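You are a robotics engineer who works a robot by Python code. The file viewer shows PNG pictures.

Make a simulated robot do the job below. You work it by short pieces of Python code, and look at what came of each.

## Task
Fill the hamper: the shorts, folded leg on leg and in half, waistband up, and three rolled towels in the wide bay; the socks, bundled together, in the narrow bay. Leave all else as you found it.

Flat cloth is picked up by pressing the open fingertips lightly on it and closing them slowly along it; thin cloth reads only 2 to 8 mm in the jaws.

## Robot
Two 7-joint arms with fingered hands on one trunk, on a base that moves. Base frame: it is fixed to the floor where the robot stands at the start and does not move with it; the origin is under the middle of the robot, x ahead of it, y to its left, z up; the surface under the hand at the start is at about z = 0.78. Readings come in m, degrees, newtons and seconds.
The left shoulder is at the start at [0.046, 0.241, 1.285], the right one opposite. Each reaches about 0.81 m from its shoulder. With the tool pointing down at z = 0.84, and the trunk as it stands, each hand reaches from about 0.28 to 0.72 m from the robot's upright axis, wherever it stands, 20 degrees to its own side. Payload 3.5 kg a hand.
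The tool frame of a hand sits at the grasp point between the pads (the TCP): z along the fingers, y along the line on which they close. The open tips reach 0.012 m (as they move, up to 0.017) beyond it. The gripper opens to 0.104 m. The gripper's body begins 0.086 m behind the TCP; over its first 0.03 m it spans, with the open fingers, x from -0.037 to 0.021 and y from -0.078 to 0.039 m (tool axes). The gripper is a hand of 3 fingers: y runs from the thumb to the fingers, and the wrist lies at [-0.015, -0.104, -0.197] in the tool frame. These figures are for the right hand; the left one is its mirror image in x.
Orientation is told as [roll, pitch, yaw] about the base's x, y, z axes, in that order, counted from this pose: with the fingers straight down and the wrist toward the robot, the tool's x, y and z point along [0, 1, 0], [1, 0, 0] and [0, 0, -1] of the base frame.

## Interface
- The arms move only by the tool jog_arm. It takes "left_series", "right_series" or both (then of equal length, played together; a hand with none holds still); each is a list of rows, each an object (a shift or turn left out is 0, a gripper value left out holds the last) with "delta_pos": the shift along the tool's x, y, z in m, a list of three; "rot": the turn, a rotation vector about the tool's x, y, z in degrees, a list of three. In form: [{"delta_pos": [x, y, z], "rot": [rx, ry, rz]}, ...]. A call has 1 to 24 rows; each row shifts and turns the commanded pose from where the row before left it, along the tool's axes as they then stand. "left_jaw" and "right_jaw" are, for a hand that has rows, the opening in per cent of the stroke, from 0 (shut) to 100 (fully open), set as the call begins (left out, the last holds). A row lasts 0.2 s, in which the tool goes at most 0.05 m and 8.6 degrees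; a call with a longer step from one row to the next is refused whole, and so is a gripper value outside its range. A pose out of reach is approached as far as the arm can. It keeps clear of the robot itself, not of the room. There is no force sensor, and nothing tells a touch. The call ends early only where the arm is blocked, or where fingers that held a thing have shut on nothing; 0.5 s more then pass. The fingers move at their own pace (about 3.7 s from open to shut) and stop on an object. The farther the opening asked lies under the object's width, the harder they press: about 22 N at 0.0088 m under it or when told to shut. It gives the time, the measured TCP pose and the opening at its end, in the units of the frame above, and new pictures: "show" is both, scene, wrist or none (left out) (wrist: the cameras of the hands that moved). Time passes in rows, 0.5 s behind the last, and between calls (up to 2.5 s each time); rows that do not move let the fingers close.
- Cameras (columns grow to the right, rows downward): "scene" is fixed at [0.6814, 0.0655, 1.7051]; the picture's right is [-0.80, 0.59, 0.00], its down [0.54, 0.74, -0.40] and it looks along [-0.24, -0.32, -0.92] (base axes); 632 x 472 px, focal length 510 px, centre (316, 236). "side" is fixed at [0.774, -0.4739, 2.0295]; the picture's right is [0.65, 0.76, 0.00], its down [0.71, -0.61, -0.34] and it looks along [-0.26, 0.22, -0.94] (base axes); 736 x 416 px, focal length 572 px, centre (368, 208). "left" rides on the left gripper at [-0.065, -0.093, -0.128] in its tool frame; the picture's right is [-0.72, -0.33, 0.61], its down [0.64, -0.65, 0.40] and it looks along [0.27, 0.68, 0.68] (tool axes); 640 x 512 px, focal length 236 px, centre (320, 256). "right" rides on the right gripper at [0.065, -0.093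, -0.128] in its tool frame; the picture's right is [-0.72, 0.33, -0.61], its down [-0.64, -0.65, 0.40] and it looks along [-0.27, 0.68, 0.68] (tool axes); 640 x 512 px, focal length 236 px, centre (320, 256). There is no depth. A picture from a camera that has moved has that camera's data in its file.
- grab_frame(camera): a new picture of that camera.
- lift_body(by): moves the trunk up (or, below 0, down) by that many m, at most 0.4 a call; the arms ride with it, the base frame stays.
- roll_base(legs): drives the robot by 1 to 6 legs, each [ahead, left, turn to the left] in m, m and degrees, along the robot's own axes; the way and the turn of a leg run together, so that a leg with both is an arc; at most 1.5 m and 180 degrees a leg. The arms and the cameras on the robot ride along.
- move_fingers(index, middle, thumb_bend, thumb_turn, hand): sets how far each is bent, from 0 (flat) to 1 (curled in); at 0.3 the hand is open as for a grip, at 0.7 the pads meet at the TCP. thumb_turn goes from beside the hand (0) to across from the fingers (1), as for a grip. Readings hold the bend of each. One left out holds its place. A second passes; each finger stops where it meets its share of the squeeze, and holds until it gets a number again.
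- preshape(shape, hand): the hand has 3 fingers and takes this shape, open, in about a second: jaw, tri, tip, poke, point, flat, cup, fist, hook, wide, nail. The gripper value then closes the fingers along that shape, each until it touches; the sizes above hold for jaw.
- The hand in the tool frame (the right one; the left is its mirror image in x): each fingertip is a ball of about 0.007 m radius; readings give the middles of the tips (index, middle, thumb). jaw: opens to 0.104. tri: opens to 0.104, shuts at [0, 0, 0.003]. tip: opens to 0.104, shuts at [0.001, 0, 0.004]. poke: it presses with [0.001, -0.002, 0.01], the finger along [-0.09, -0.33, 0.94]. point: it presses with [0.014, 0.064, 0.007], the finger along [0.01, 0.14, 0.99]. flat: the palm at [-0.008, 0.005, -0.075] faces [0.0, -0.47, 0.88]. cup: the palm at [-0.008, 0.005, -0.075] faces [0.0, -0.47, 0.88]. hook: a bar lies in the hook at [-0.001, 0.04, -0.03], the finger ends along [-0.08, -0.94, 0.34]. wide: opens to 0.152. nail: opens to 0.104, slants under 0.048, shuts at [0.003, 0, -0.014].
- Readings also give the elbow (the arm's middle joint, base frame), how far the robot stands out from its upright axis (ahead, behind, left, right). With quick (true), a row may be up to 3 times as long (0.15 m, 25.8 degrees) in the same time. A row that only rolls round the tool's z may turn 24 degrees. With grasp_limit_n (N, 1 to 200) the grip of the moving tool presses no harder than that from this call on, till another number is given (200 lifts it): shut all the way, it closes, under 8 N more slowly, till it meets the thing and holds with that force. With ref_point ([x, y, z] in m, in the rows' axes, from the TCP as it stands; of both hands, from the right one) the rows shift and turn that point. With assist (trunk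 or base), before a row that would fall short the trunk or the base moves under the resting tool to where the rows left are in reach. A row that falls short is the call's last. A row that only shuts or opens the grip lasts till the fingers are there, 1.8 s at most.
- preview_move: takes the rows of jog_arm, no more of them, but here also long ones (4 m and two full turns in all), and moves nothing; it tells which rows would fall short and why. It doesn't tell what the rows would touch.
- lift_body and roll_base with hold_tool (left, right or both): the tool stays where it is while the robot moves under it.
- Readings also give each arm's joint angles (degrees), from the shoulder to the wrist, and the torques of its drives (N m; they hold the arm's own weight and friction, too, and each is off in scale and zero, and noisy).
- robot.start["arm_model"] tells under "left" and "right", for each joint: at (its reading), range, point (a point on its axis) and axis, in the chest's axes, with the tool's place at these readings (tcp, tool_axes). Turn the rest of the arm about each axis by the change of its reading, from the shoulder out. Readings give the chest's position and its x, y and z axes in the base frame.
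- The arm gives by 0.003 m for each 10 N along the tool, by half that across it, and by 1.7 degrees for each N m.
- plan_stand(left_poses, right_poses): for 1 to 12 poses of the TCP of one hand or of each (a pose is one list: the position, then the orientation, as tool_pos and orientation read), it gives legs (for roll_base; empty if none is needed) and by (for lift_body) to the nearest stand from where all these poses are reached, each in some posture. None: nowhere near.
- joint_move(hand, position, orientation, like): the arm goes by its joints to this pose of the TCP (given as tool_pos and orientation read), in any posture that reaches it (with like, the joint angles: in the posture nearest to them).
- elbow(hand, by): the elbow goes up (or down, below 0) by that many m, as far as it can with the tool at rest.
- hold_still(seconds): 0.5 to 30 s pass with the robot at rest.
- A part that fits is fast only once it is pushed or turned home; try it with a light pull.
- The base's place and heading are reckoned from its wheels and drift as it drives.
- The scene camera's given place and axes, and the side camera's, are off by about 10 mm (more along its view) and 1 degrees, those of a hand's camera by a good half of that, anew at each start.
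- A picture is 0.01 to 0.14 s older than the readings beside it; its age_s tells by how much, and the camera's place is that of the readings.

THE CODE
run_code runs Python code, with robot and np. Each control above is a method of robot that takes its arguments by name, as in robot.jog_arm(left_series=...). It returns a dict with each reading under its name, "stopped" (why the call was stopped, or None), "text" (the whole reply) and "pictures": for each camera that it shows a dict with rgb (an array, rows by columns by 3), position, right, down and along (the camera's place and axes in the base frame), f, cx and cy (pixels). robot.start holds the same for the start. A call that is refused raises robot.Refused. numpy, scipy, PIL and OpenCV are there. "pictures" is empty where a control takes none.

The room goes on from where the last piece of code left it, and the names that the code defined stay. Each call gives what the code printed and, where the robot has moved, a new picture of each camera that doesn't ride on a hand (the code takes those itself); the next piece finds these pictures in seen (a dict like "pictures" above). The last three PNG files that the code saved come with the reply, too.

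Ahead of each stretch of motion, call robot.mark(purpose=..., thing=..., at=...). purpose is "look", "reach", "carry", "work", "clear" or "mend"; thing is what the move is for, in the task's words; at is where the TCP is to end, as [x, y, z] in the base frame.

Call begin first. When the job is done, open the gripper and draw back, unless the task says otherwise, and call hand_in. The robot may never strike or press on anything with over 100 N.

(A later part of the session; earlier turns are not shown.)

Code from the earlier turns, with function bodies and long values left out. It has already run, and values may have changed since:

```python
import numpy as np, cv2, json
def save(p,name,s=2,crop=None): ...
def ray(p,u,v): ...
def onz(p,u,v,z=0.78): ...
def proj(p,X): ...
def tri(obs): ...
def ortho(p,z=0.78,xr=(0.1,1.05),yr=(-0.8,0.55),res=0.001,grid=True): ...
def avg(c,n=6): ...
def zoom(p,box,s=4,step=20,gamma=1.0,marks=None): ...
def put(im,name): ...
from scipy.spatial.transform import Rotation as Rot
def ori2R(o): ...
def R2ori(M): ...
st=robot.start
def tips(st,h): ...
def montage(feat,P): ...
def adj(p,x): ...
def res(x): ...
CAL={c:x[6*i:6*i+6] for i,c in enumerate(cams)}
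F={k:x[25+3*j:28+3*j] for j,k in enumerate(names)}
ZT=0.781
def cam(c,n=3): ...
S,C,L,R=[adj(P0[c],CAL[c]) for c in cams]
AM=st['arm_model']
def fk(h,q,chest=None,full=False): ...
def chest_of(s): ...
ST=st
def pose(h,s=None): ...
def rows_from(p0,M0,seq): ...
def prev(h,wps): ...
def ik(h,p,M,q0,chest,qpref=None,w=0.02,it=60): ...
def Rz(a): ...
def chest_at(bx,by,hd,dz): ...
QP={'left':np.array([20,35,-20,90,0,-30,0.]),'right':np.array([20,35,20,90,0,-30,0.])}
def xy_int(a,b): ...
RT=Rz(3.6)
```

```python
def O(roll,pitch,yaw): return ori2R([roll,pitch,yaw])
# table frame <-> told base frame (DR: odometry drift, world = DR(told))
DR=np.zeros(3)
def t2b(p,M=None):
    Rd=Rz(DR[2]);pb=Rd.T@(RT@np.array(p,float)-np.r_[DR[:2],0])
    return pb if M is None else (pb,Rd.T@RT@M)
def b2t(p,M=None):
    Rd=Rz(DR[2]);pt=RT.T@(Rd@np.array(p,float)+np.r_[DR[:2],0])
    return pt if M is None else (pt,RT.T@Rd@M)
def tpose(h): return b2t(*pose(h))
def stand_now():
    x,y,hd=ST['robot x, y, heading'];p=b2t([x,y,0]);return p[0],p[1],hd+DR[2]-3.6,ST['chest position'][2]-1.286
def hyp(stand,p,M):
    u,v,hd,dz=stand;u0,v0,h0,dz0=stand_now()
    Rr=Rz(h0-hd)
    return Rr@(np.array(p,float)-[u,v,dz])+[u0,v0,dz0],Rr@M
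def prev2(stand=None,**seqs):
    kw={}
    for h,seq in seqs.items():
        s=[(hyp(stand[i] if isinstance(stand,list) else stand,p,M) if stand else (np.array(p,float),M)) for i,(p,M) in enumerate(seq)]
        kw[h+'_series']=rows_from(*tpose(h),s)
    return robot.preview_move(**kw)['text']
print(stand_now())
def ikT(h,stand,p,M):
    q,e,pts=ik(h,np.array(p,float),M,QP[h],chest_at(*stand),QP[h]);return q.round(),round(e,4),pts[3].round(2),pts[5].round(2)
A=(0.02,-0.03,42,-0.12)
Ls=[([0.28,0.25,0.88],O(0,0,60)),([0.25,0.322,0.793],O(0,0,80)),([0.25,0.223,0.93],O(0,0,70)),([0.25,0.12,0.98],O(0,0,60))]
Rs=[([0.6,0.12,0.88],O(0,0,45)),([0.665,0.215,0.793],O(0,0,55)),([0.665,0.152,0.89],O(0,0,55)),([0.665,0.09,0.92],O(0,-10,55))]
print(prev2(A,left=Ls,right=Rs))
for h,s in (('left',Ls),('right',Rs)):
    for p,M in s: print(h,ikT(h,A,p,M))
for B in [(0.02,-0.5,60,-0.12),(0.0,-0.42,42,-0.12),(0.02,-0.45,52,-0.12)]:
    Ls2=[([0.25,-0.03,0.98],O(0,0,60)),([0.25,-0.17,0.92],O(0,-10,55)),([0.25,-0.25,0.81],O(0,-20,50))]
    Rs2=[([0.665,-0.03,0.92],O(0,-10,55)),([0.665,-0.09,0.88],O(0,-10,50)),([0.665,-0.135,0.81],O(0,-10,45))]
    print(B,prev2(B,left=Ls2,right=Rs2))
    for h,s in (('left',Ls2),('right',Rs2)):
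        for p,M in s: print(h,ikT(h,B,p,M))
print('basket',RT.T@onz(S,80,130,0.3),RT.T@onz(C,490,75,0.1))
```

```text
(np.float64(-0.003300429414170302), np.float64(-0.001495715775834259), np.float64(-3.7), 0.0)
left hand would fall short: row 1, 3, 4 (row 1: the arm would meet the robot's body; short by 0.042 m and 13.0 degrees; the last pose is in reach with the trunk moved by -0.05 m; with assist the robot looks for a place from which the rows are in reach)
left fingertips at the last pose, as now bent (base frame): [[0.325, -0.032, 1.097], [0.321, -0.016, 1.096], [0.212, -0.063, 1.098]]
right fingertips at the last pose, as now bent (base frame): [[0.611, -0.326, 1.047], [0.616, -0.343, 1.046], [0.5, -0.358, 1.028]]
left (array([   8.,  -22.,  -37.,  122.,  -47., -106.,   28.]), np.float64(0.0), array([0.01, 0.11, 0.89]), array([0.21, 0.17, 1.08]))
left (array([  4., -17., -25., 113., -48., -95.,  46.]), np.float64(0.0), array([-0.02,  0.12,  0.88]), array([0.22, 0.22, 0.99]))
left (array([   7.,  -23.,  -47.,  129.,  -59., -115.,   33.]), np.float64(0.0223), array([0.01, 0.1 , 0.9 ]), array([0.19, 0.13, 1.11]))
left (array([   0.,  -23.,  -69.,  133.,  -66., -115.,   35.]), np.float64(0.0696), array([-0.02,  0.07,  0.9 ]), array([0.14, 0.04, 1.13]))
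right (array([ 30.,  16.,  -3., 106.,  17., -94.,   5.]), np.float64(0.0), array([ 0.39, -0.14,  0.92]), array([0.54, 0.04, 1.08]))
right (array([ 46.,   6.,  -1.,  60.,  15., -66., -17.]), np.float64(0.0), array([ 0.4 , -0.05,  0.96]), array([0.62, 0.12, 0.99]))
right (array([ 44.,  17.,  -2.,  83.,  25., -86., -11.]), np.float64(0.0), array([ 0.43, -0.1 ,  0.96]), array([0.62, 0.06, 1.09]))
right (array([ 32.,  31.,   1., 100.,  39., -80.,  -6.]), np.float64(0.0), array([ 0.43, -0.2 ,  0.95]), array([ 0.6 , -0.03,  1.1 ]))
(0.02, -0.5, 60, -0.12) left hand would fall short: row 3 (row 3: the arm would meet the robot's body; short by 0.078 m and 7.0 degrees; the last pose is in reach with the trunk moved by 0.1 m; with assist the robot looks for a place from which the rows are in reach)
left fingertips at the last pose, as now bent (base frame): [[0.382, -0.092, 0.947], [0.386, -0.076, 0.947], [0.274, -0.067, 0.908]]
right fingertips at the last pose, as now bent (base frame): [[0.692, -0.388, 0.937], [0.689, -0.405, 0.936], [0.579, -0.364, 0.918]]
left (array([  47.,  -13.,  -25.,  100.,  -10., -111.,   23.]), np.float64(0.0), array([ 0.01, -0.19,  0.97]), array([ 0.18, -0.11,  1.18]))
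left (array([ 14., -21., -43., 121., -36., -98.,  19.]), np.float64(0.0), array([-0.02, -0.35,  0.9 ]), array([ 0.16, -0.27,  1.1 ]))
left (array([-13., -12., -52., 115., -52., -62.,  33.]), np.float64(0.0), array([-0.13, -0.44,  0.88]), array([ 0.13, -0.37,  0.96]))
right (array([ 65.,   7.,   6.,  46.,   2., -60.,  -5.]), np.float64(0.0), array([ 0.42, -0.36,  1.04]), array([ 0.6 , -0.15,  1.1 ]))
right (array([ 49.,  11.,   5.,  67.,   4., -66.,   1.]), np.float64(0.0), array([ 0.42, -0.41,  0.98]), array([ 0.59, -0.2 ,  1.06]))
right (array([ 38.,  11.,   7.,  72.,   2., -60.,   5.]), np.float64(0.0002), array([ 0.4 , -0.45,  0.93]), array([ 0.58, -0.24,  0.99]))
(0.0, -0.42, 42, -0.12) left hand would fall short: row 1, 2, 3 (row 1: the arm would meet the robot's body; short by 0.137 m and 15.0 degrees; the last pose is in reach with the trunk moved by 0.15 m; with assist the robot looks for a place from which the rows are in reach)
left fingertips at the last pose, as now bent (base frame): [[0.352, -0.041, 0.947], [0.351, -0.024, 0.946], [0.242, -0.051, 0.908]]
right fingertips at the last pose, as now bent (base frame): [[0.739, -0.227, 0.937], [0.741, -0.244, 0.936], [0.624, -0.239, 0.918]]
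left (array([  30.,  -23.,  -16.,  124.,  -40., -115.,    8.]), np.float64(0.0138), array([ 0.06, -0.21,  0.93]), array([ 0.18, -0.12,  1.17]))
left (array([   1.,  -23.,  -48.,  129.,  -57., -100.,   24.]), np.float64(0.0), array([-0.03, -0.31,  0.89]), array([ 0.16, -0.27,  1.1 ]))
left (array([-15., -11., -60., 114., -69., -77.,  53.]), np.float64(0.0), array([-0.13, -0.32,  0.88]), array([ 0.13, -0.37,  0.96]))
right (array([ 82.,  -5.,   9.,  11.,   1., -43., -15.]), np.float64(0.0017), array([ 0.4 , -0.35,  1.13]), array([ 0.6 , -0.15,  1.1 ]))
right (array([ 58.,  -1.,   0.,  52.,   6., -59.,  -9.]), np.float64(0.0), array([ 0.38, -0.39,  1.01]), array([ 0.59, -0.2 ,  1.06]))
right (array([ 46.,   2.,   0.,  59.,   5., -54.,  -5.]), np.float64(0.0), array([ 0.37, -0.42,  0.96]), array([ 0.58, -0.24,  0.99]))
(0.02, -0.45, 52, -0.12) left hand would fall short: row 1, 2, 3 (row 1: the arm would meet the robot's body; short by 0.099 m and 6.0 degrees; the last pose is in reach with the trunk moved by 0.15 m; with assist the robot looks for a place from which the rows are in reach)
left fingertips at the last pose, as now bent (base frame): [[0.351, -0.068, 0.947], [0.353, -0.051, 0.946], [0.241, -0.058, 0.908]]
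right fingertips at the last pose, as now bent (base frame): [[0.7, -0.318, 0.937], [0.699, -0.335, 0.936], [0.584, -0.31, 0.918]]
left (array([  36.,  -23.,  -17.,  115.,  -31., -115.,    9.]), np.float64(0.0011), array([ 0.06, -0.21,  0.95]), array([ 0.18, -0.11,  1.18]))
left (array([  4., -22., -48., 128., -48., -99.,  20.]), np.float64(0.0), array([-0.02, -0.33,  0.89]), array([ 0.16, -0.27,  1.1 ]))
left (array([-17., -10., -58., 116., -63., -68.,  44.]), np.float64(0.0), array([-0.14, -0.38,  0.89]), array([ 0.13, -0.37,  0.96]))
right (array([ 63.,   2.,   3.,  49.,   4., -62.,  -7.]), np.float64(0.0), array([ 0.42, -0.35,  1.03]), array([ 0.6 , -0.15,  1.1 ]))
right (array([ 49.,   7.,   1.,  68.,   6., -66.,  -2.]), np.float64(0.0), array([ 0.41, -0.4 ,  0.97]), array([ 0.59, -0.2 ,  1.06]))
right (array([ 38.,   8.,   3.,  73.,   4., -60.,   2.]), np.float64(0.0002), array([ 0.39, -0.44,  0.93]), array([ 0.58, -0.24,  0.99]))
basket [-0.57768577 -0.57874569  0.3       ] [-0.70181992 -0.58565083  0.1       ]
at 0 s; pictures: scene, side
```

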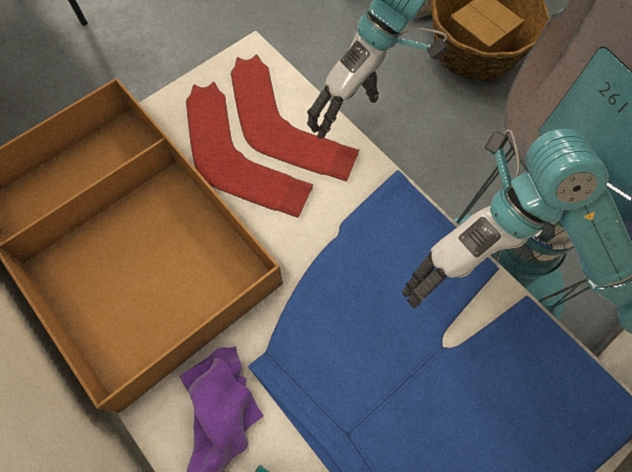

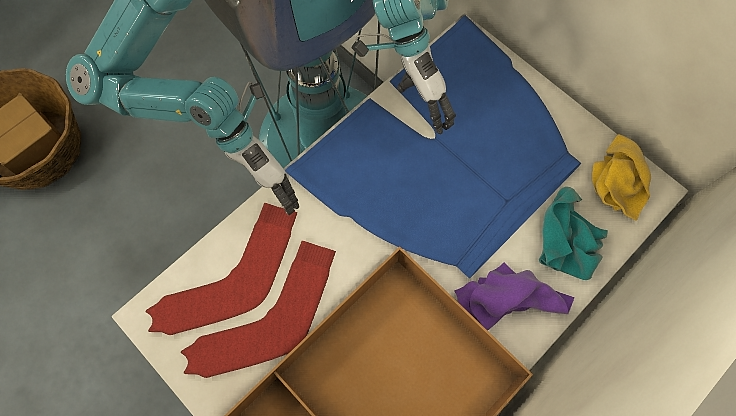

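```python
def short(t): return ' | '.join(l[:210] for l in t.split('\n') if 'fingertips' not in l)
for A in [(0.02,-0.22,60,-0.12),(0.02,-0.25,65,-0.12),(0.03,-0.25,70,-0.10),(0.0,-0.22,65,-0.12)]:
    B=(A[0],A[1]-0.31,A[2],A[3])
    Ls=[([0.27,0.28,0.88],O(0,0,65)),([0.255,0.322,0.793],O(0,0,75)),([0.255,0.22,0.95],O(0,0,65)),([0.255,-0.17,0.90],O(0,0,50)),([0.255,-0.25,0.81],O(0,-10,45))]
    Rs=[([0.63,0.16,0.86],O(0,0,55)),([0.665,0.215,0.793],O(0,0,55)),([0.665,0.195,0.87],O(0,-5,55)),([0.665,-0.125,0.85],O(0,-10,50)),([0.665,-0.135,0.81],O(0,-10,45))]
    sts=[A,A,A,B,B]
    print(A,short(prev2(sts,left=Ls,right=Rs)))
    for h,s in (('left',Ls),('right',Rs)):
        for (p,M),s_ in zip(s,sts): print('  ',h,*ikT(h,s_,p,M))
```

```text
(0.02, -0.22, 60, -0.12) every row is in reach
   left [ 40. -13. -24.  87. -15. -92.  29.] 0.0 [-0.    0.07  0.94] [0.21 0.19 1.08]
   left [ 38. -11. -22.  71. -20. -78.  39.] 0.0 [-0.01  0.07  0.94] [0.21 0.23 0.99]
   left [  39.  -18.  -27.  102.  -21. -109.   25.] 0.0 [0.02 0.05 0.95] [0.2  0.13 1.15]
   left [  25.  -16.  -36.  112.  -18. -105.   20.] 0.0 [-0.02 -0.31  0.91] [ 0.18 -0.24  1.1 ]
   left [ -2. -13. -46. 115. -33. -76.  22.] 0.0 [-0.09 -0.42  0.87] [ 0.15 -0.34  0.99]
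   right [ 47.  12.   3.  71.   9. -78.  -2.] 0.0 [ 0.42 -0.14  0.97] [0.58 0.07 1.06]
   right [ 71.   9.  11.  11.  -1. -42. -10.] 0.0021 [ 0.44 -0.08  1.07] [0.62 0.12 0.99]
   right [ 54.  11.   5.  57.   8. -66.  -6.] 0.0 [ 0.43 -0.12  1.  ] [0.61 0.09 1.06]
   right [ 47.  11.   5.  65.   4. -61.   0.] 0.0 [ 0.41 -0.45  0.97] [ 0.59 -0.24  1.03]
   right [ 43.   9.   7.  63.  -2. -56.   6.] 0.0 [ 0.4  -0.45  0.95] [ 0.58 -0.24  0.99]
(0.02, -0.25, 65, -0.12) every row is in reach
   left [ 47. -16. -25.  73. -11. -86.  28.] 0.0 [-0.    0.05  0.97] [0.21 0.19 1.08]
   left [ 48. -15. -23.  54. -17. -70.  40.] 0.0 [-0.01  0.05  0.97] [0.21 0.23 0.99]
   left [  45.  -19.  -27.   92.  -16. -104.   26.] 0.0 [0.01 0.03 0.97] [0.2  0.13 1.15]
   left [  31.  -17.  -36.  104.  -12. -101.   19.] 0.0 [-0.02 -0.33  0.92] [ 0.18 -0.24  1.1 ]
   left [  4. -13. -46. 110. -26. -75.  19.] 0.0 [-0.09 -0.44  0.88] [ 0.15 -0.34  0.99]
   right [ 47.  15.   6.  70.   8. -77.  -1.] 0.0 [ 0.42 -0.15  0.97] [0.58 0.07 1.06]
   right [ 68.  13.  12.  16.  -1. -44.  -8.] 0.0059 [ 0.44 -0.09  1.06] [0.61 0.12 0.99]
   right [ 55.  14.   7.  55.   7. -66.  -5.] 0.0 [ 0.43 -0.12  1.  ] [0.61 0.09 1.06]
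   right [ 47.  14.   7.  64.   4. -61.   2.] 0.0 [ 0.42 -0.45  0.97] [ 0.59 -0.24  1.03]
   right [ 43.  11.   9.  62.  -3. -56.   7.] 0.0 [ 0.4  -0.46  0.95] [ 0.58 -0.24  0.99]
(0.03, -0.25, 70, -0.1) every row is in reach
   left [ 47. -19. -27.  67. -12. -80.  28.] 0.0 [-0.    0.03  1.  ] [0.21 0.19 1.08]
   left [ 51. -19. -25.  43. -17. -62.  41.] 0.0 [-0.    0.05  1.01] [0.21 0.22 0.99]
   left [ 43. -22. -30.  88. -15. -99.  25.] 0.0 [0.   0.01 0.99] [0.2  0.13 1.15]
   left [ 29. -18. -39. 101. -11. -96.  18.] 0.0 [-0.03 -0.34  0.94] [ 0.18 -0.24  1.1 ]
   left [  3. -13. -47. 106. -25. -70.  18.] 0.0 [-0.09 -0.45  0.9 ] [ 0.15 -0.34  0.99]
   right [ 38.  20.   8.  78.  11. -78.   2.] 0.0002 [ 0.43 -0.15  0.97] [0.58 0.07 1.06]
   right [ 56.  16.  12.  35.   4. -52.  -6.] 0.0001 [ 0.44 -0.09  1.03] [0.62 0.12 0.99]
   right [ 46.  19.   9.  65.  10. -67.  -2.] 0.0 [ 0.44 -0.13  0.99] [0.61 0.09 1.06]
   right [ 38.  18.  10.  72.   5. -62.   5.] 0.0002 [ 0.43 -0.46  0.96] [ 0.59 -0.24  1.03]
   right [ 36.  15.  12.  69.  -1. -56.   9.] 0.0002 [ 0.41 -0.46  0.95] [ 0.58 -0.24  0.99]
(0.0, -0.22, 65, -0.12) every row is in reach
   left [ 45. -20. -27.  74. -15. -87.  30.] 0.0 [-0.01  0.06  0.97] [0.21 0.19 1.08]
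   left [ 46. -18. -25.  56. -21. -72.  42.] 0.0 [-0.02  0.07  0.97] [0.21 0.23 0.99]
   left [  43.  -23.  -30.   91.  -19. -104.   28.] 0.0 [0.   0.04 0.97] [0.2  0.13 1.15]
   left [  28.  -22.  -39.  103.  -17. -100.   20.] 0.0 [-0.03 -0.32  0.92] [ 0.18 -0.24  1.1 ]
   left [  2. -17. -49. 107. -32. -74.  22.] 0.0 [-0.1  -0.42  0.88] [ 0.15 -0.34  0.99]
   right [ 44.  19.   7.  73.  13. -78.  -3.] 0.0 [ 0.42 -0.14  0.96] [0.58 0.07 1.06]
   right [ 64.  15.  12.  24.   4. -49. -12.] 0.0001 [ 0.43 -0.08  1.04] [0.62 0.12 0.99]
   right [ 52.  18.   8.  59.  12. -67.  -7.] 0.0 [ 0.42 -0.11  0.99] [0.61 0.09 1.06]
   right [ 44.  18.   8.  67.   8. -62.  -0.] 0.0 [ 0.41 -0.45  0.96] [ 0.59 -0.24  1.03]
   right [ 40.  15.  10.  66.   3. -57.   5.] 0.0003 [ 0.4  -0.45  0.95] [ 0.58 -0.24  0.99]
at 0 s; pictures: scene, side
```

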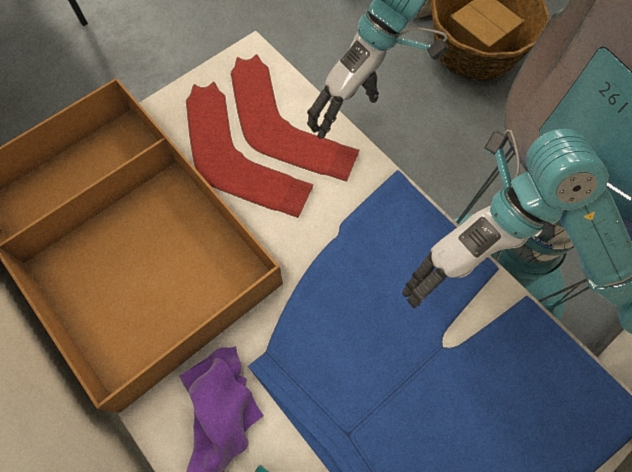

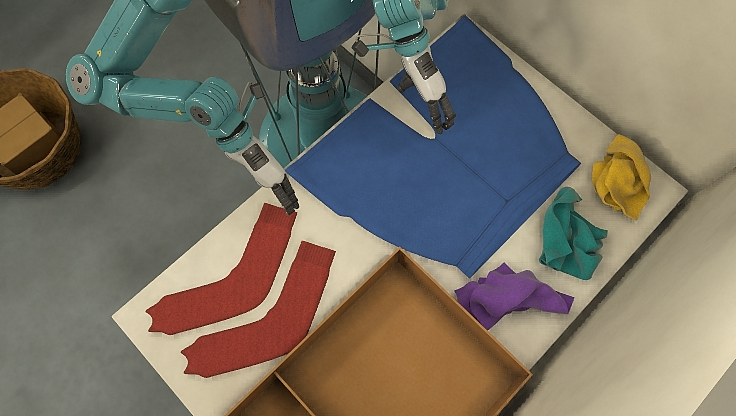

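```python
LOG=[]
def upd(r):
    global ST
    ST=r;LOG.append({k:v for k,v in r.items() if k not in('pictures','text')})
    if r.get('stopped'): print('STOPPED:',r['stopped'])
    return r
def leg_to(u,v,hd):
    u0,v0,h0,_=stand_now();d=Rz(-h0)@np.array([u-u0,v-v0,0]);th=np.radians(hd-h0)
    if abs(th)>1e-3:
        V=np.array([[np.sin(th),-(1-np.cos(th))],[1-np.cos(th),np.sin(th)]])/th;d=np.linalg.solve(V,d[:2])
    return [float(d[0]),float(d[1]),float(hd-h0)]
def mark(purpose,thing,p): robot.mark(purpose=purpose,thing=thing,at=[round(float(a),3) for a in t2b(p)])
def rep():
    for h in('left','right'):
        p,M=tpose(h);print(h,p.round(4),R2ori(M).round(1),'gap',ST[h+'_finger_gap'],'q',ST[h+'_joint angles'],'elbow',b2t(ST[h+'_elbow']).round(2))
    print('stand',np.round(stand_now(),3),'t',ST['time_s'])
mark('reach','shorts',[0.255,0.322,0.793])
r=upd(robot.roll_base(legs=[leg_to(0.01,-0.20,62)]));rep()
if not r['stopped']:
    r=upd(robot.lift_body(by=-0.12));rep();print(r['text'])
```

```text
left [0.2119 0.1557 1.0247] [-0.1 -0.1 63.5] gap 0.1036 q [32.8, -6.8, -47.6, 115.8, -11.7, -114.6, 42.2] elbow [-0.06  0.06  1.03]
right [ 0.4611 -0.0542  0.9786] [ 0.   0.  63.6] gap 0.1036 q [-19.3, 46.0, 14.2, 143.7, 34.4, -80.1, 29.0] elbow [ 0.43 -0.42  1.09]
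stand [ 1.90e-02 -2.06e-01  6.35e+01  0.00e+00] t 3.3
left [0.2136 0.1586 0.8926] [-0.3  1.8 63.5] gap 0.1036 q [29.6, -10.9, -46.2, 119.4, -19.9, -115.0, 35.8] elbow [-0.04  0.05  0.9 ]
right [ 0.4634 -0.0509  0.8343] [-0.1  4.8 63.7] gap 0.1036 q [-19.4, 45.5, 14.8, 143.9, 34.5, -80.2, 28.4] elbow [ 0.43 -0.41  0.97]
stand [ 1.90e-02 -2.06e-01  6.35e+01 -1.20e-01] t 5.4
time_s: 5.4
left_tool_pos: [0.2032, 0.1717, 0.8926]
left_orientation: [-0.3, 1.8, 67.1]
left_finger_gap: 0.1036
left_shape: jaw
left_bend: [0.3, 0.3, 0.3, 0.97]
left_fingertips: [[-0.005, 0.0578, 0.0037], [0.0115, 0.0594, 0.0044], [-0.0001, -0.059, 0.0014]]
left_joint angles: [29.6, -10.9, -46.2, 119.4, -19.9, -115.0, 35.8]
left_joint torques: [5.64, -4.07, 0.41, 3.11, -0.1, 0.4, 0.06]
left_elbow: [-0.043, 0.043, 0.896]
right_tool_pos: [0.4657, -0.0217, 0.8343]
right_orientation: [-0.1, 4.8, 67.3]
right_finger_gap: 0.1036
right_shape: jaw
right_bend: [0.3, 0.3, 0.3, 0.97]
right_fingertips: [[0.006, 0.0571, 0.0029], [-0.0109, 0.0596, 0.0041], [0.0004, -0.0595, 0.0018]]
right_joint angles: [-19.4, 45.5, 14.8, 143.9, 34.5, -80.2, 28.4]
right_joint torques: [2.29, 5.85, 3.48, 4.92, -0.22, 0.45, 0.0]
right_elbow: [0.456, -0.379, 0.969]
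trunk travel left (down, up): [-0.26, 0.494]
robot x, y, heading: [0.0316, -0.204, 67.1]
stands out: [0.49, 0.24, 0.3, 0.54]
chest position: [0.0529, -0.1495, 1.1661]
chest axes: [[0.383, 0.9095, -0.1614], [-0.9216, 0.3881, 0.0], [0.0626, 0.1488, 0.9869]]
at 5 s; pictures: scene, side
```

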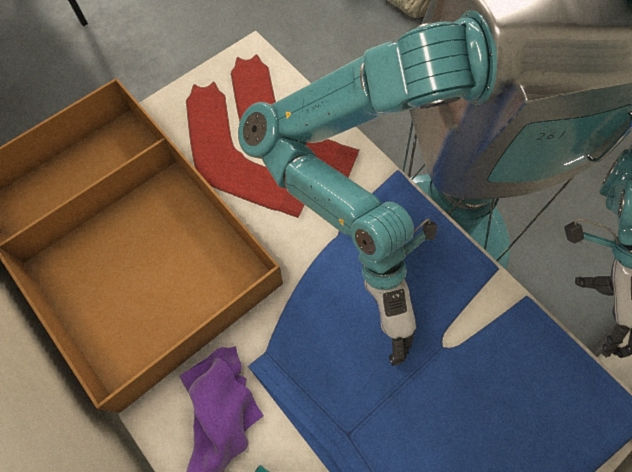

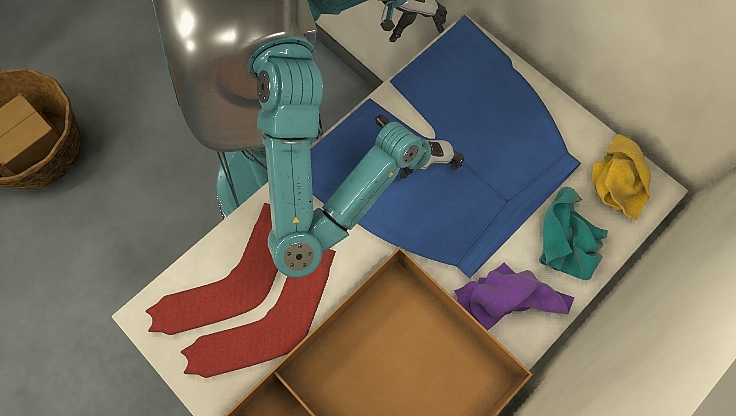

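```python
def chest_at(bx,by,hd,dz):
    tilt=4.15-43*dz;fw=0.029-0.245*dz
    return Rz(hd)@np.array([fw,0,1.286+dz])+np.array([bx,by,0]),Rz(hd)@Rot.from_euler('y',tilt,degrees=True).as_matrix()
def toT(p,c):
    q=dict(p);B=np.array([p['right'],p['down'],p['along']]).T
    if c in('left','right'): pos,B=b2t(p['position'],B)
    else: pos,B=RT.T@p['position'],RT.T@B
    q['position']=pos;q['right'],q['down'],q['along']=B.T;return q
def cam(c,n=3): return toT(adj(avg(c,n),CAL[c]),c)
S0,C0=toT(S,'side'),toT(C,'scene')
FT={k:RT.T@v for k,v in F.items()}
L,R=cam('left'),cam('right')
put(np.hstack([zoom(L,(0,0,640,512),1.3,40,0.8,list(FT.values())),zoom(R,(0,0,640,512),1.3,40,0.8,list(FT.values()))]),'a.png')
xr,yr=(0.15,0.95),(-0.35,0.45)
def edges(im): return cv2.Canny(cv2.GaussianBlur(im,(5,5),1.5),30,70)>0
e=edges(ortho(S0,0.785,xr,yr,grid=False))
ims=[]
for p in (L,R):
    im=ortho(p,0.785,xr,yr);im[e]=(0,255,0);ims.append(im)
put(np.hstack(ims),'b.png')
```

```text
at 5 s; pictures: a.png, b.png
```

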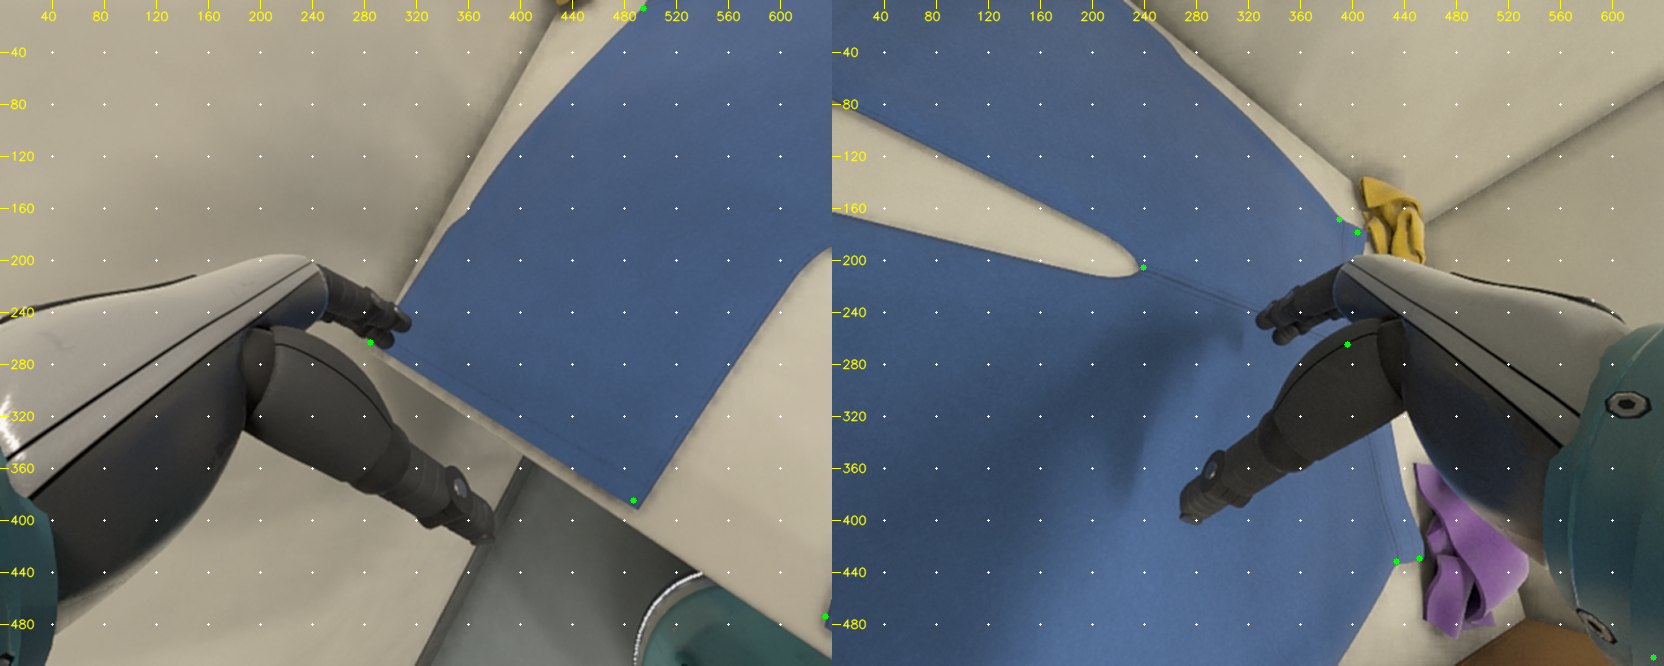

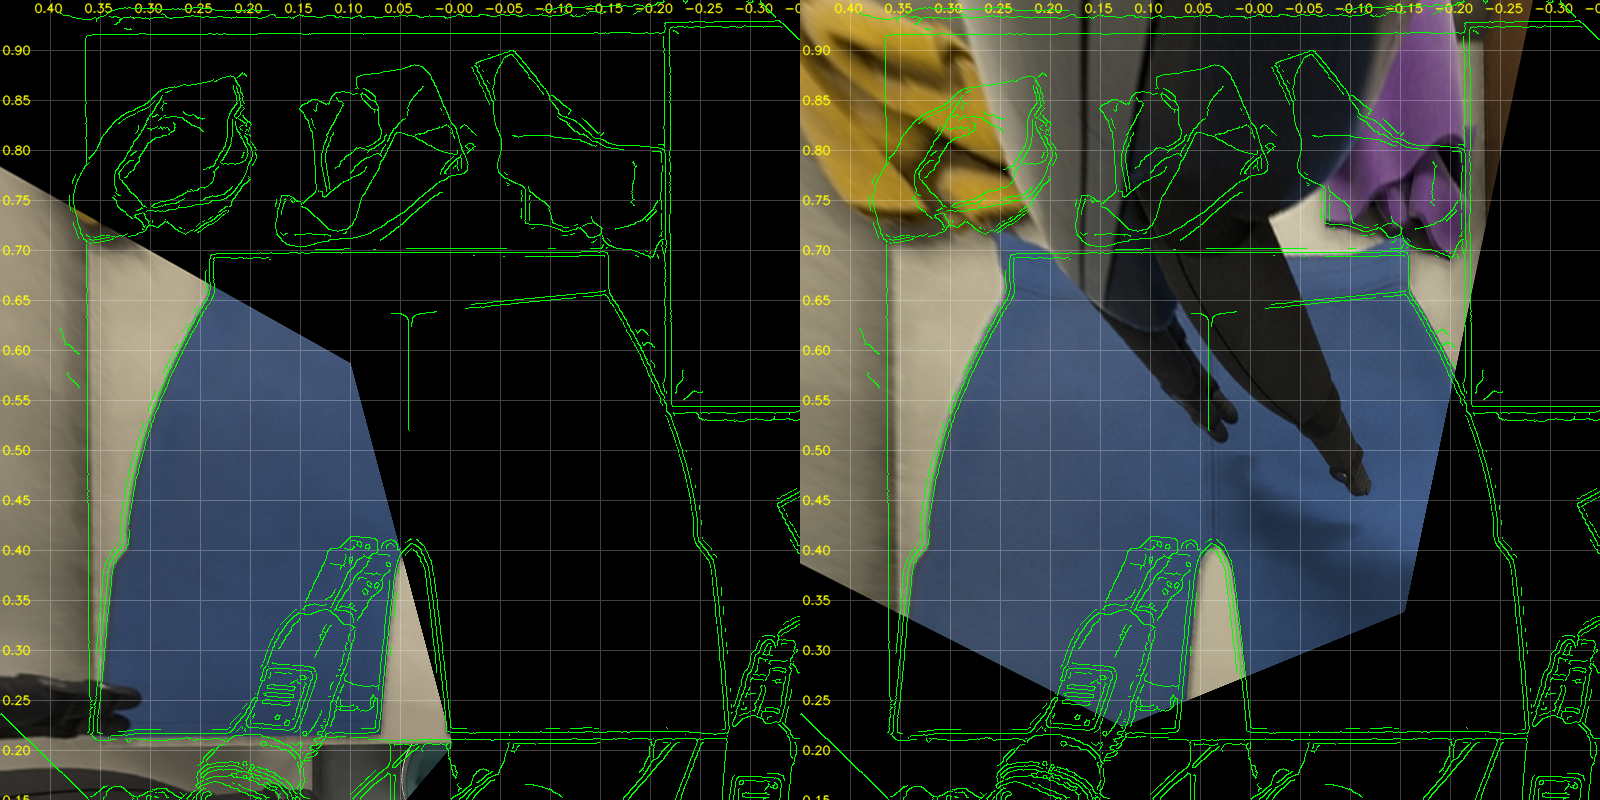

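```python
DR=np.array([0.004,0.003,0.])
from scipy.interpolate import PchipInterpolator
from scipy.spatial.transform import Slerp
CMD={}
def sync(*hs):
    for h in hs or('left','right'): CMD[h]=tpose(h)
sync()
def plan(seqs,step=0.04,astep=7.,nmin=None):
    hs=list(seqs);K=len(seqs[hs[0]])
    full={h:[CMD[h]]+[(np.array(p,float),M) for p,M in seqs[h]] for h in hs}
    steps=step if hasattr(step,'__len__') else [step]*K
    dur=np.array([max(max(np.linalg.norm(full[h][k+1][0]-full[h][k][0])/steps[k],np.degrees(Rot.from_matrix(full[h][k][1].T@full[h][k+1][1]).magnitude())/astep) for h in hs) for k in range(K)])
    dur=np.maximum(dur,0.3);tk=np.r_[0,np.cumsum(dur)]
    n=max(int(np.ceil(tk[-1]-1e-6)),nmin or 1)
    while True:
        ts=np.linspace(0,tk[-1],n+1)[1:];ts[-1]=tk[-1];out={};ok=True
        for h in hs:
            Pp=np.array([a[0] for a in full[h]])
            ps=PchipInterpolator(tk,Pp)(ts);Ms=Slerp(tk,Rot.from_matrix([a[1] for a in full[h]]))(ts).as_matrix()
            out[h]=list(zip(ps,Ms))
            for r in rows_from(*CMD[h],out[h]):
                if np.linalg.norm(r['delta_pos'])>0.049 or np.linalg.norm(r['rot'])>8.5: ok=False
        if ok: return out
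        n+=1
def run(path,lj=None,rj=None,check=True,**kw):
    n=len(next(iter(path.values())))
    for i in range(0,n,24):
        a={h+'_series':rows_from(*CMD[h],path[h][i:i+24]) for h in path}
        if check:
            t=robot.preview_move(**a)['text']
            if 'fall short' in t: print('NOT RUN:',short(t) if len(t)<50 else t);return None
        if i==0:
            if lj is not None: a['left_jaw']=lj
            if rj is not None: a['right_jaw']=rj
        r=upd(robot.jog_arm(**a,**kw))
        for h in path: CMD[h]=path[h][min(i+24,n)-1]
        if r['stopped']:
            print(r['text']);sync(*path);return None
    for h in path:
        e=tpose(h)[0]-CMD[h][0]
        print(h,'err mm',(e*1000).round(1),'ang',round(np.degrees(Rot.from_matrix(tpose(h)[1].T@CMD[h][1]).magnitude()),1),'gap',ST[h+'_finger_gap'],'at',tpose(h)[0].round(4))
    return r
def go(left=None,right=None,lj=None,rj=None,step=0.04,astep=7.,nmin=None,check=True,**kw):
    seqs={h:s for h,s in(('left',left),('right',right)) if s is not None}
    return run(plan(seqs,step,astep,nmin),lj,rj,check,**kw)
def tipsT(h):
    p,M=tpose(h);return p+np.array(ST[h+'_fingertips'])@M.T
def hands(name='h.png',marks=None,s=1.25):
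    global L,R
    L,R=cam('left'),cam('right')
    put(np.hstack([zoom(L,(0,0,640,512),s,40,0.8,marks),zoom(R,(0,0,640,512),s,40,0.8,marks)]),name)
mark('reach','shorts',[0.255,0.318,0.795])
go(left=[([0.245,0.27,0.86],O(0,0,72)),([0.255,0.316,0.822],O(0,0,78))],right=[([0.60,0.12,0.86],O(0,0,60)),([0.663,0.207,0.822],O(0,0,60))],lj=40,rj=40,step=0.03)
rep();print(ST['left_fingertips'],ST['right_fingertips'],ST['left_bend'],ST['left_joint torques'],ST['right_joint torques'])
hands(marks=[[0.255,0.316,0.786],[0.663,0.207,0.786]]+[[*t[:2],0.786] for h in('left','right') for t in tipsT(h)])
```

```text
left err mm [-0.5  0.1 -1.1] ang 0.2 gap 0.0421 at [0.2545 0.3161 0.8209]
right err mm [ 0.1 -0.5 -1. ] ang 0.3 gap 0.0421 at [0.6631 0.2065 0.821 ]
left [0.2545 0.3161 0.8209] [ 0.1  0.1 77.9] gap 0.0421 q [49.0, -1.1, -47.6, 83.5, -3.9, -93.2, 59.0] elbow [-0.04  0.15  0.94]
right [0.6631 0.2065 0.821 ] [ 0.2  0.2 60. ] gap 0.0421 q [50.4, 32.4, -18.6, 66.6, 33.7, -64.9, 6.1] elbow [ 0.49 -0.14  0.98]
stand [ 2.30e-02 -2.03e-01  6.35e+01 -1.20e-01] t 8.0
[[-0.0058, 0.0275, 0.0042], [0.0105, 0.0279, 0.0043], [-0.0007, -0.0285, 0.0018]] [[0.0061, 0.0276, 0.0041], [-0.0107, 0.0274, 0.0038], [0.0002, -0.0282, 0.0022]] [0.54, 0.54, 0.53, 1.0] [10.72, -3.0, 2.13, 3.58, -0.28, 0.15, 0.06] [14.27, 5.43, 4.09, 6.76, -0.02, 0.56, 0.07]
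at 8 s; pictures: scene, side, h.png
```

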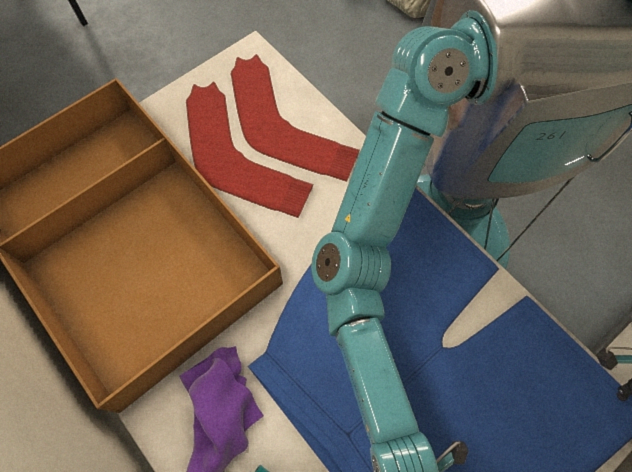

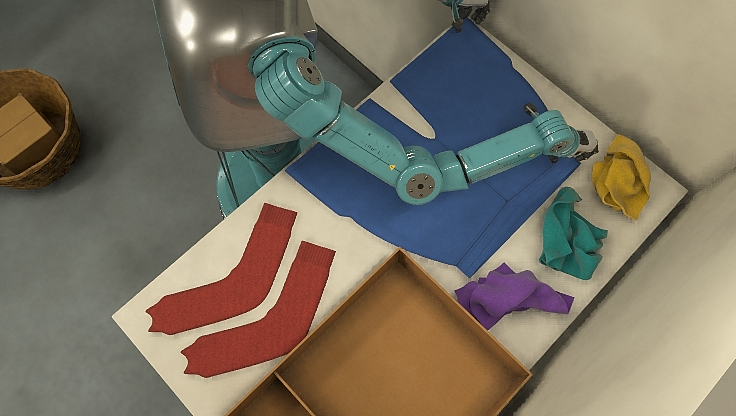

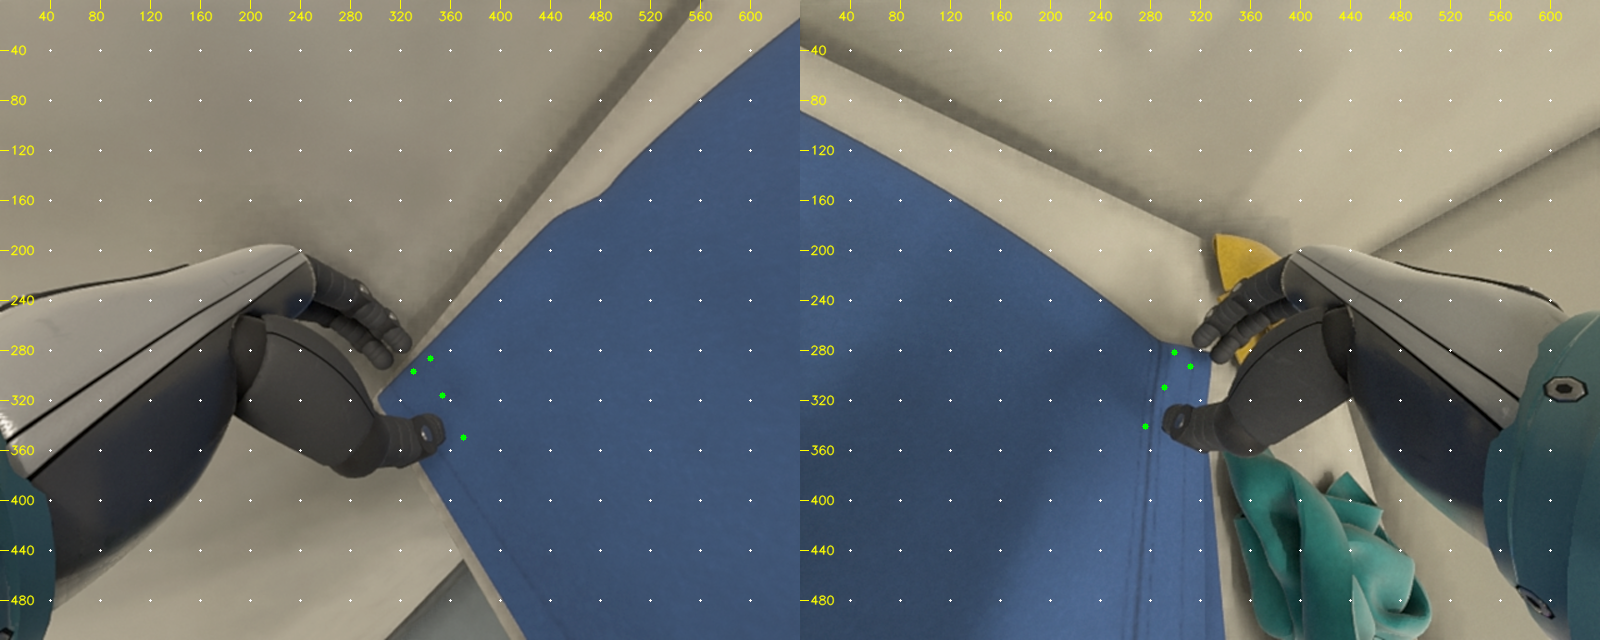

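```python
def force(h,s0,s1=None):
    s1=s1 or ST
    p,M,pts,ax=fk(h,s1[h+'_joint angles'],chest_of(s1),True)
    J=np.cross(ax,p-pts)
    d=np.array(s1[h+'_joint torques'])-np.array(s0[h+'_joint torques'])
    W=np.array([1,1,1,1.5,4,4,4.])
    return (RT.T@np.linalg.lstsq(J*W[:,None],-d*W,rcond=None)[0]).round(1)
def info(s0=None):
    for h in('left','right'): print(h,'tips',ST[h+'_fingertips'],'bend',ST[h+'_bend'],'tipz',(tipsT(h)[:,2]-0.007).round(4),'F',force(h,s0) if s0 else '')
sF=ST
go(left=[([0.255,0.318,0.793],O(0,-2,78))],right=[([0.663,0.207,0.793],O(0,-2,60))],step=0.008)
info(sF);hands()
```

```text
left err mm [-0.5 -0.3  0.8] ang 0.2 gap 0.0422 at [0.2545 0.3177 0.7938]
right err mm [ 0.2 -0.2  1. ] ang 0.1 gap 0.0421 at [0.6632 0.2068 0.794 ]
left tips [[-0.0058, 0.0275, 0.0042], [0.0105, 0.0279, 0.0043], [-0.0007, -0.0285, 0.0018]] bend [0.54, 0.54, 0.52, 1.0] tipz [0.7835 0.7835 0.784 ] F [-0.7 -1.3  4.6]
right tips [[0.0061, 0.0276, 0.0041], [-0.0107, 0.0274, 0.0038], [0.0002, -0.0282, 0.0022]] bend [0.54, 0.54, 0.53, 1.0] tipz [0.7838 0.7841 0.7839] F [-0.5 -1.4  5. ]
at 9 s; pictures: scene, side, h.png
```

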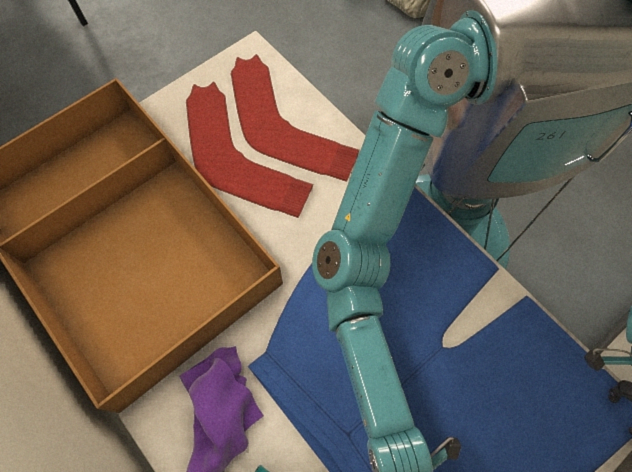

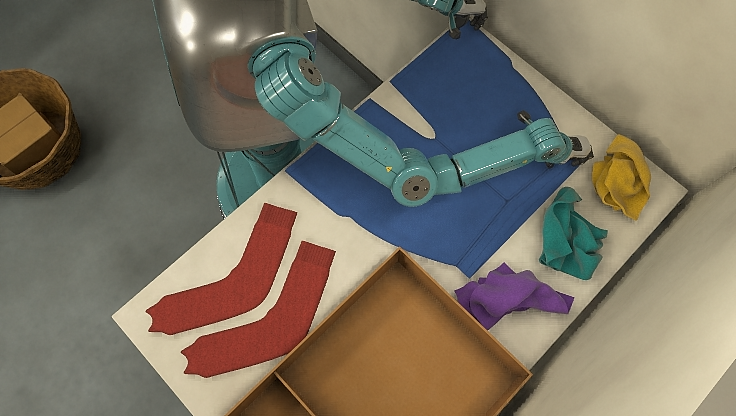

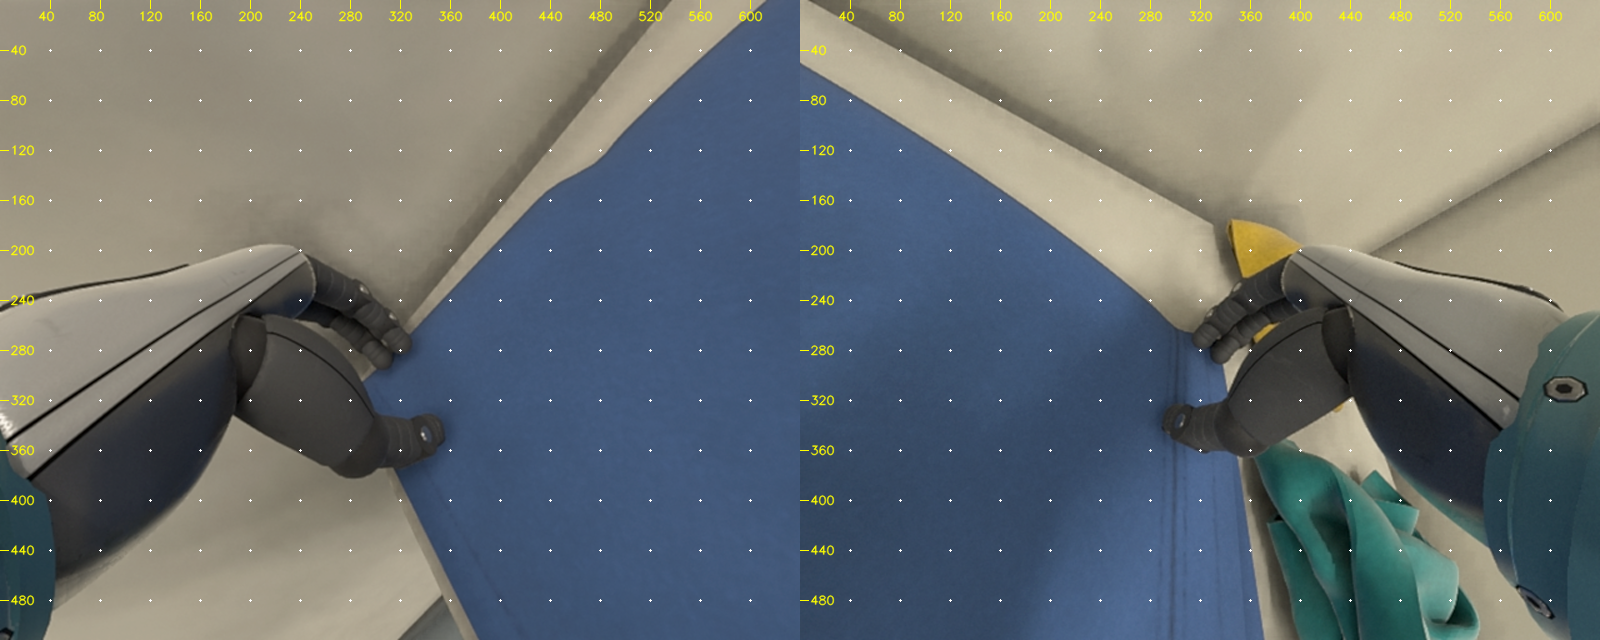

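```python
go(left=[([0.255,0.318,0.7915],O(0,-2,78))],right=[([0.663,0.207,0.7915],O(0,-2,60))],step=0.008)
info(sF)
```

```text
left err mm [-0.2 -0.4  2.6] ang 0.1 gap 0.0418 at [0.2548 0.3176 0.7941]
right err mm [ 0.4 -0.   2.9] ang 0.1 gap 0.0415 at [0.6634 0.207  0.7944]
left tips [[-0.0058, 0.0275, 0.0042], [0.0105, 0.0279, 0.0043], [0.0003, -0.028, 0.0031]] bend [0.54, 0.54, 0.54, 1.0] tipz [0.7838 0.7837 0.7831] F [-0.4 -0.4  6.5]
right tips [[0.0061, 0.0276, 0.0041], [-0.0107, 0.0274, 0.0038], [0.0001, -0.0277, 0.0032]] bend [0.54, 0.54, 0.54, 1.0] tipz [0.7842 0.7845 0.7833] F [-0.5 -2.   8. ]
at 10 s; pictures: scene, side
```

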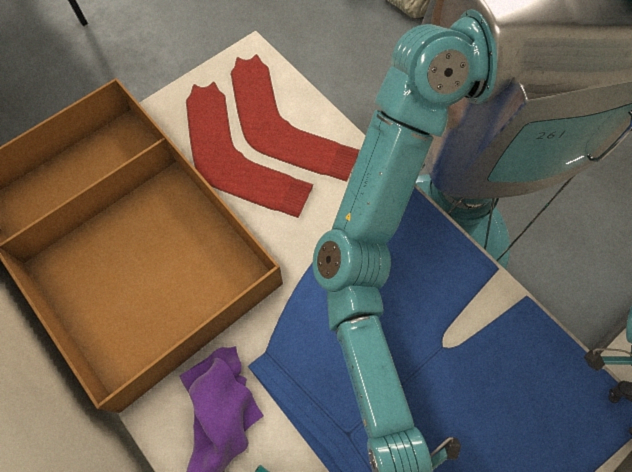

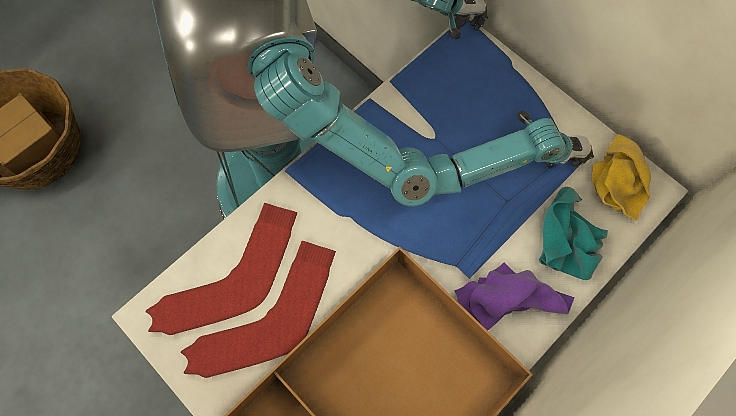

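```python
def grip(lj=None,rj=None,n=2,**kw):
    a={}
    if lj is not None: a['left_series']=[{} for _ in range(n)];a['left_jaw']=lj
    if rj is not None: a['right_series']=[{} for _ in range(n)];a['right_jaw']=rj
    t=ST['time_s'];r=upd(robot.jog_arm(**a,**kw))
    print('gaps',ST['left_finger_gap'],ST['right_finger_gap'],'dt',round(ST['time_s']-t,1),'z',tpose('left')[0][2].round(4),tpose('right')[0][2].round(4))
    return r
mark('work','shorts',[0.255,0.318,0.794])
grip(0,0);info(sF);hands()
```

```text
gaps 0.0 0.0 dt 3.0 z 0.7941 0.7949
left tips [[-0.0057, 0.0016, 0.0026], [0.0077, 0.001, 0.0041], [-0.0012, -0.0142, 0.0034]] bend [0.71, 0.71, 0.64, 1.0] tipz [0.7846 0.7831 0.7832] F [-0.3 -0.8  5.8]
right tips [[0.0063, 0.0019, 0.0034], [-0.0085, 0.0015, 0.0045], [0.0003, -0.0152, 0.0039]] bend [0.71, 0.71, 0.67, 1.0] tipz [0.7846 0.7835 0.7834] F [-1.6 -2.5  8. ]
at 13 s; pictures: scene, side, h.png
```

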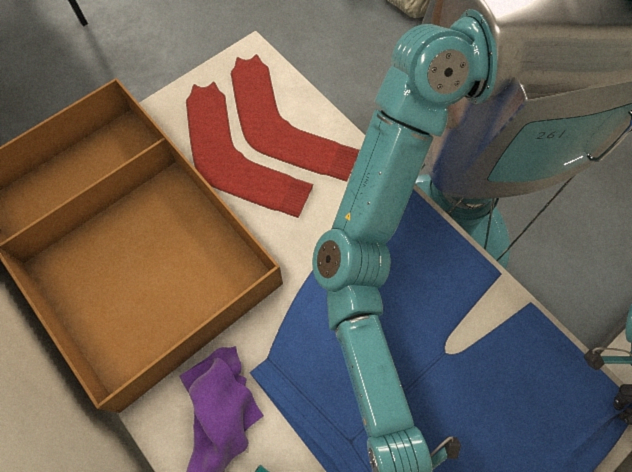

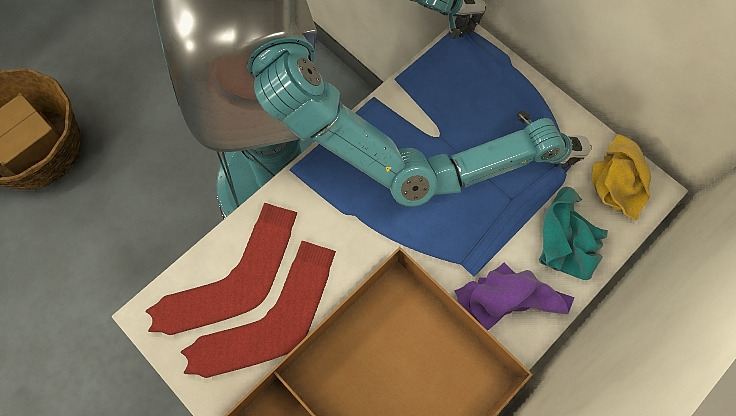

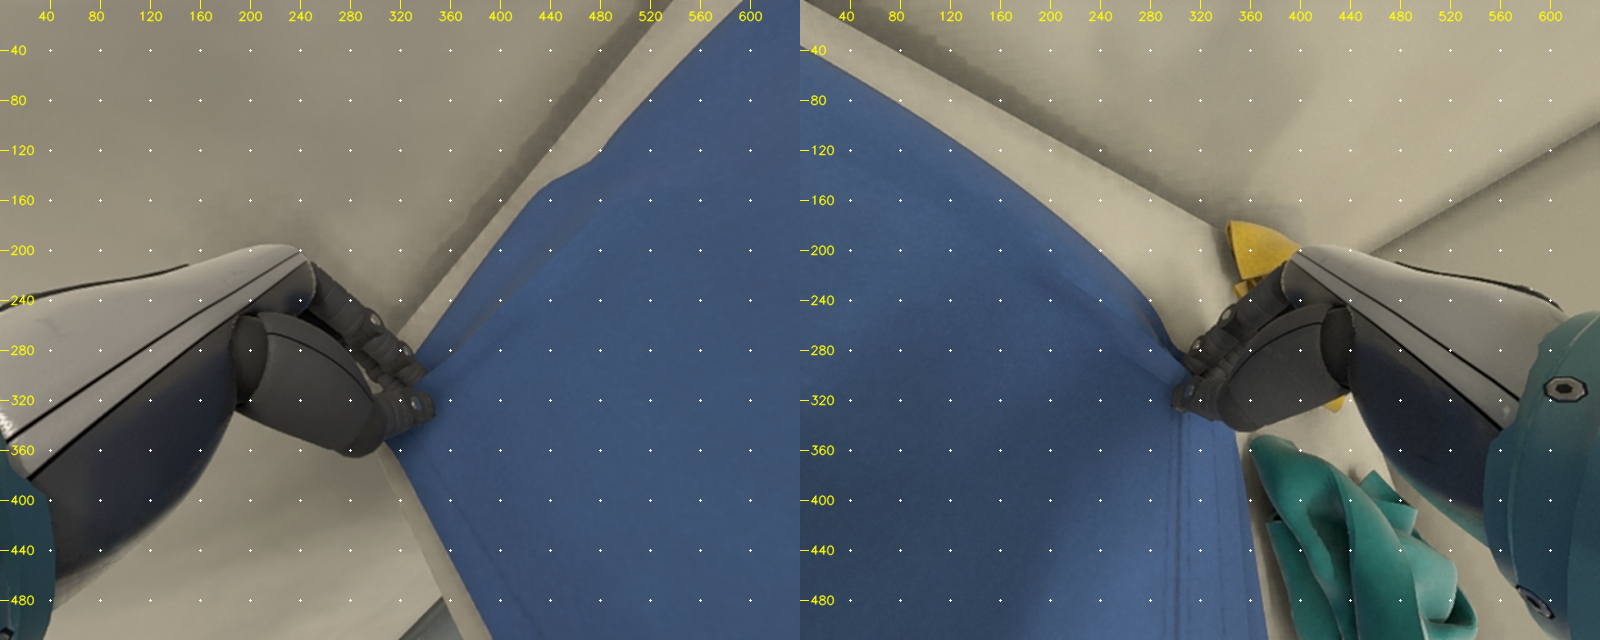

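```python
def tops(name='t.png',xr=(0.15,0.97),yr=(-0.45,0.42),z=0.786,res=0.001):
    global S,C
    S,C=cam('side'),cam('scene')
    put(np.hstack([ortho(S,z,xr,yr,res),ortho(C,z,xr,yr,res)]),name)
mark('work','shorts',[0.255,0.27,0.90])
go(left=[([0.255,0.313,0.83],O(0,-2,76)),([0.255,0.275,0.90],O(0,-2,70))],right=[([0.663,0.205,0.82],O(0,-2,60)),([0.663,0.19,0.865],O(0,-5,58))],step=0.02)
info();hands();tops()
```

```text
left err mm [-0.7 -0.3 -1.2] ang 0.1 gap 0.0 at [0.2543 0.2747 0.8988]
right err mm [ 0.  -0.2  0.2] ang 0.5 gap 0.0 at [0.663  0.1898 0.8652]
left tips [[-0.0059, -0.0003, 0.0027], [0.0087, 0.0007, 0.004], [-0.0012, -0.0142, 0.0034]] bend [0.71, 0.71, 0.65, 1.0] tipz [0.8891 0.8878 0.8879] F 
right tips [[0.0063, 0.0019, 0.0034], [-0.0094, 0.002, 0.0061], [0.0003, -0.0152, 0.0039]] bend [0.71, 0.71, 0.67, 1.0] tipz [0.855  0.8522 0.853 ] F
at 15 s; pictures: scene, side, h.png, t.png
```

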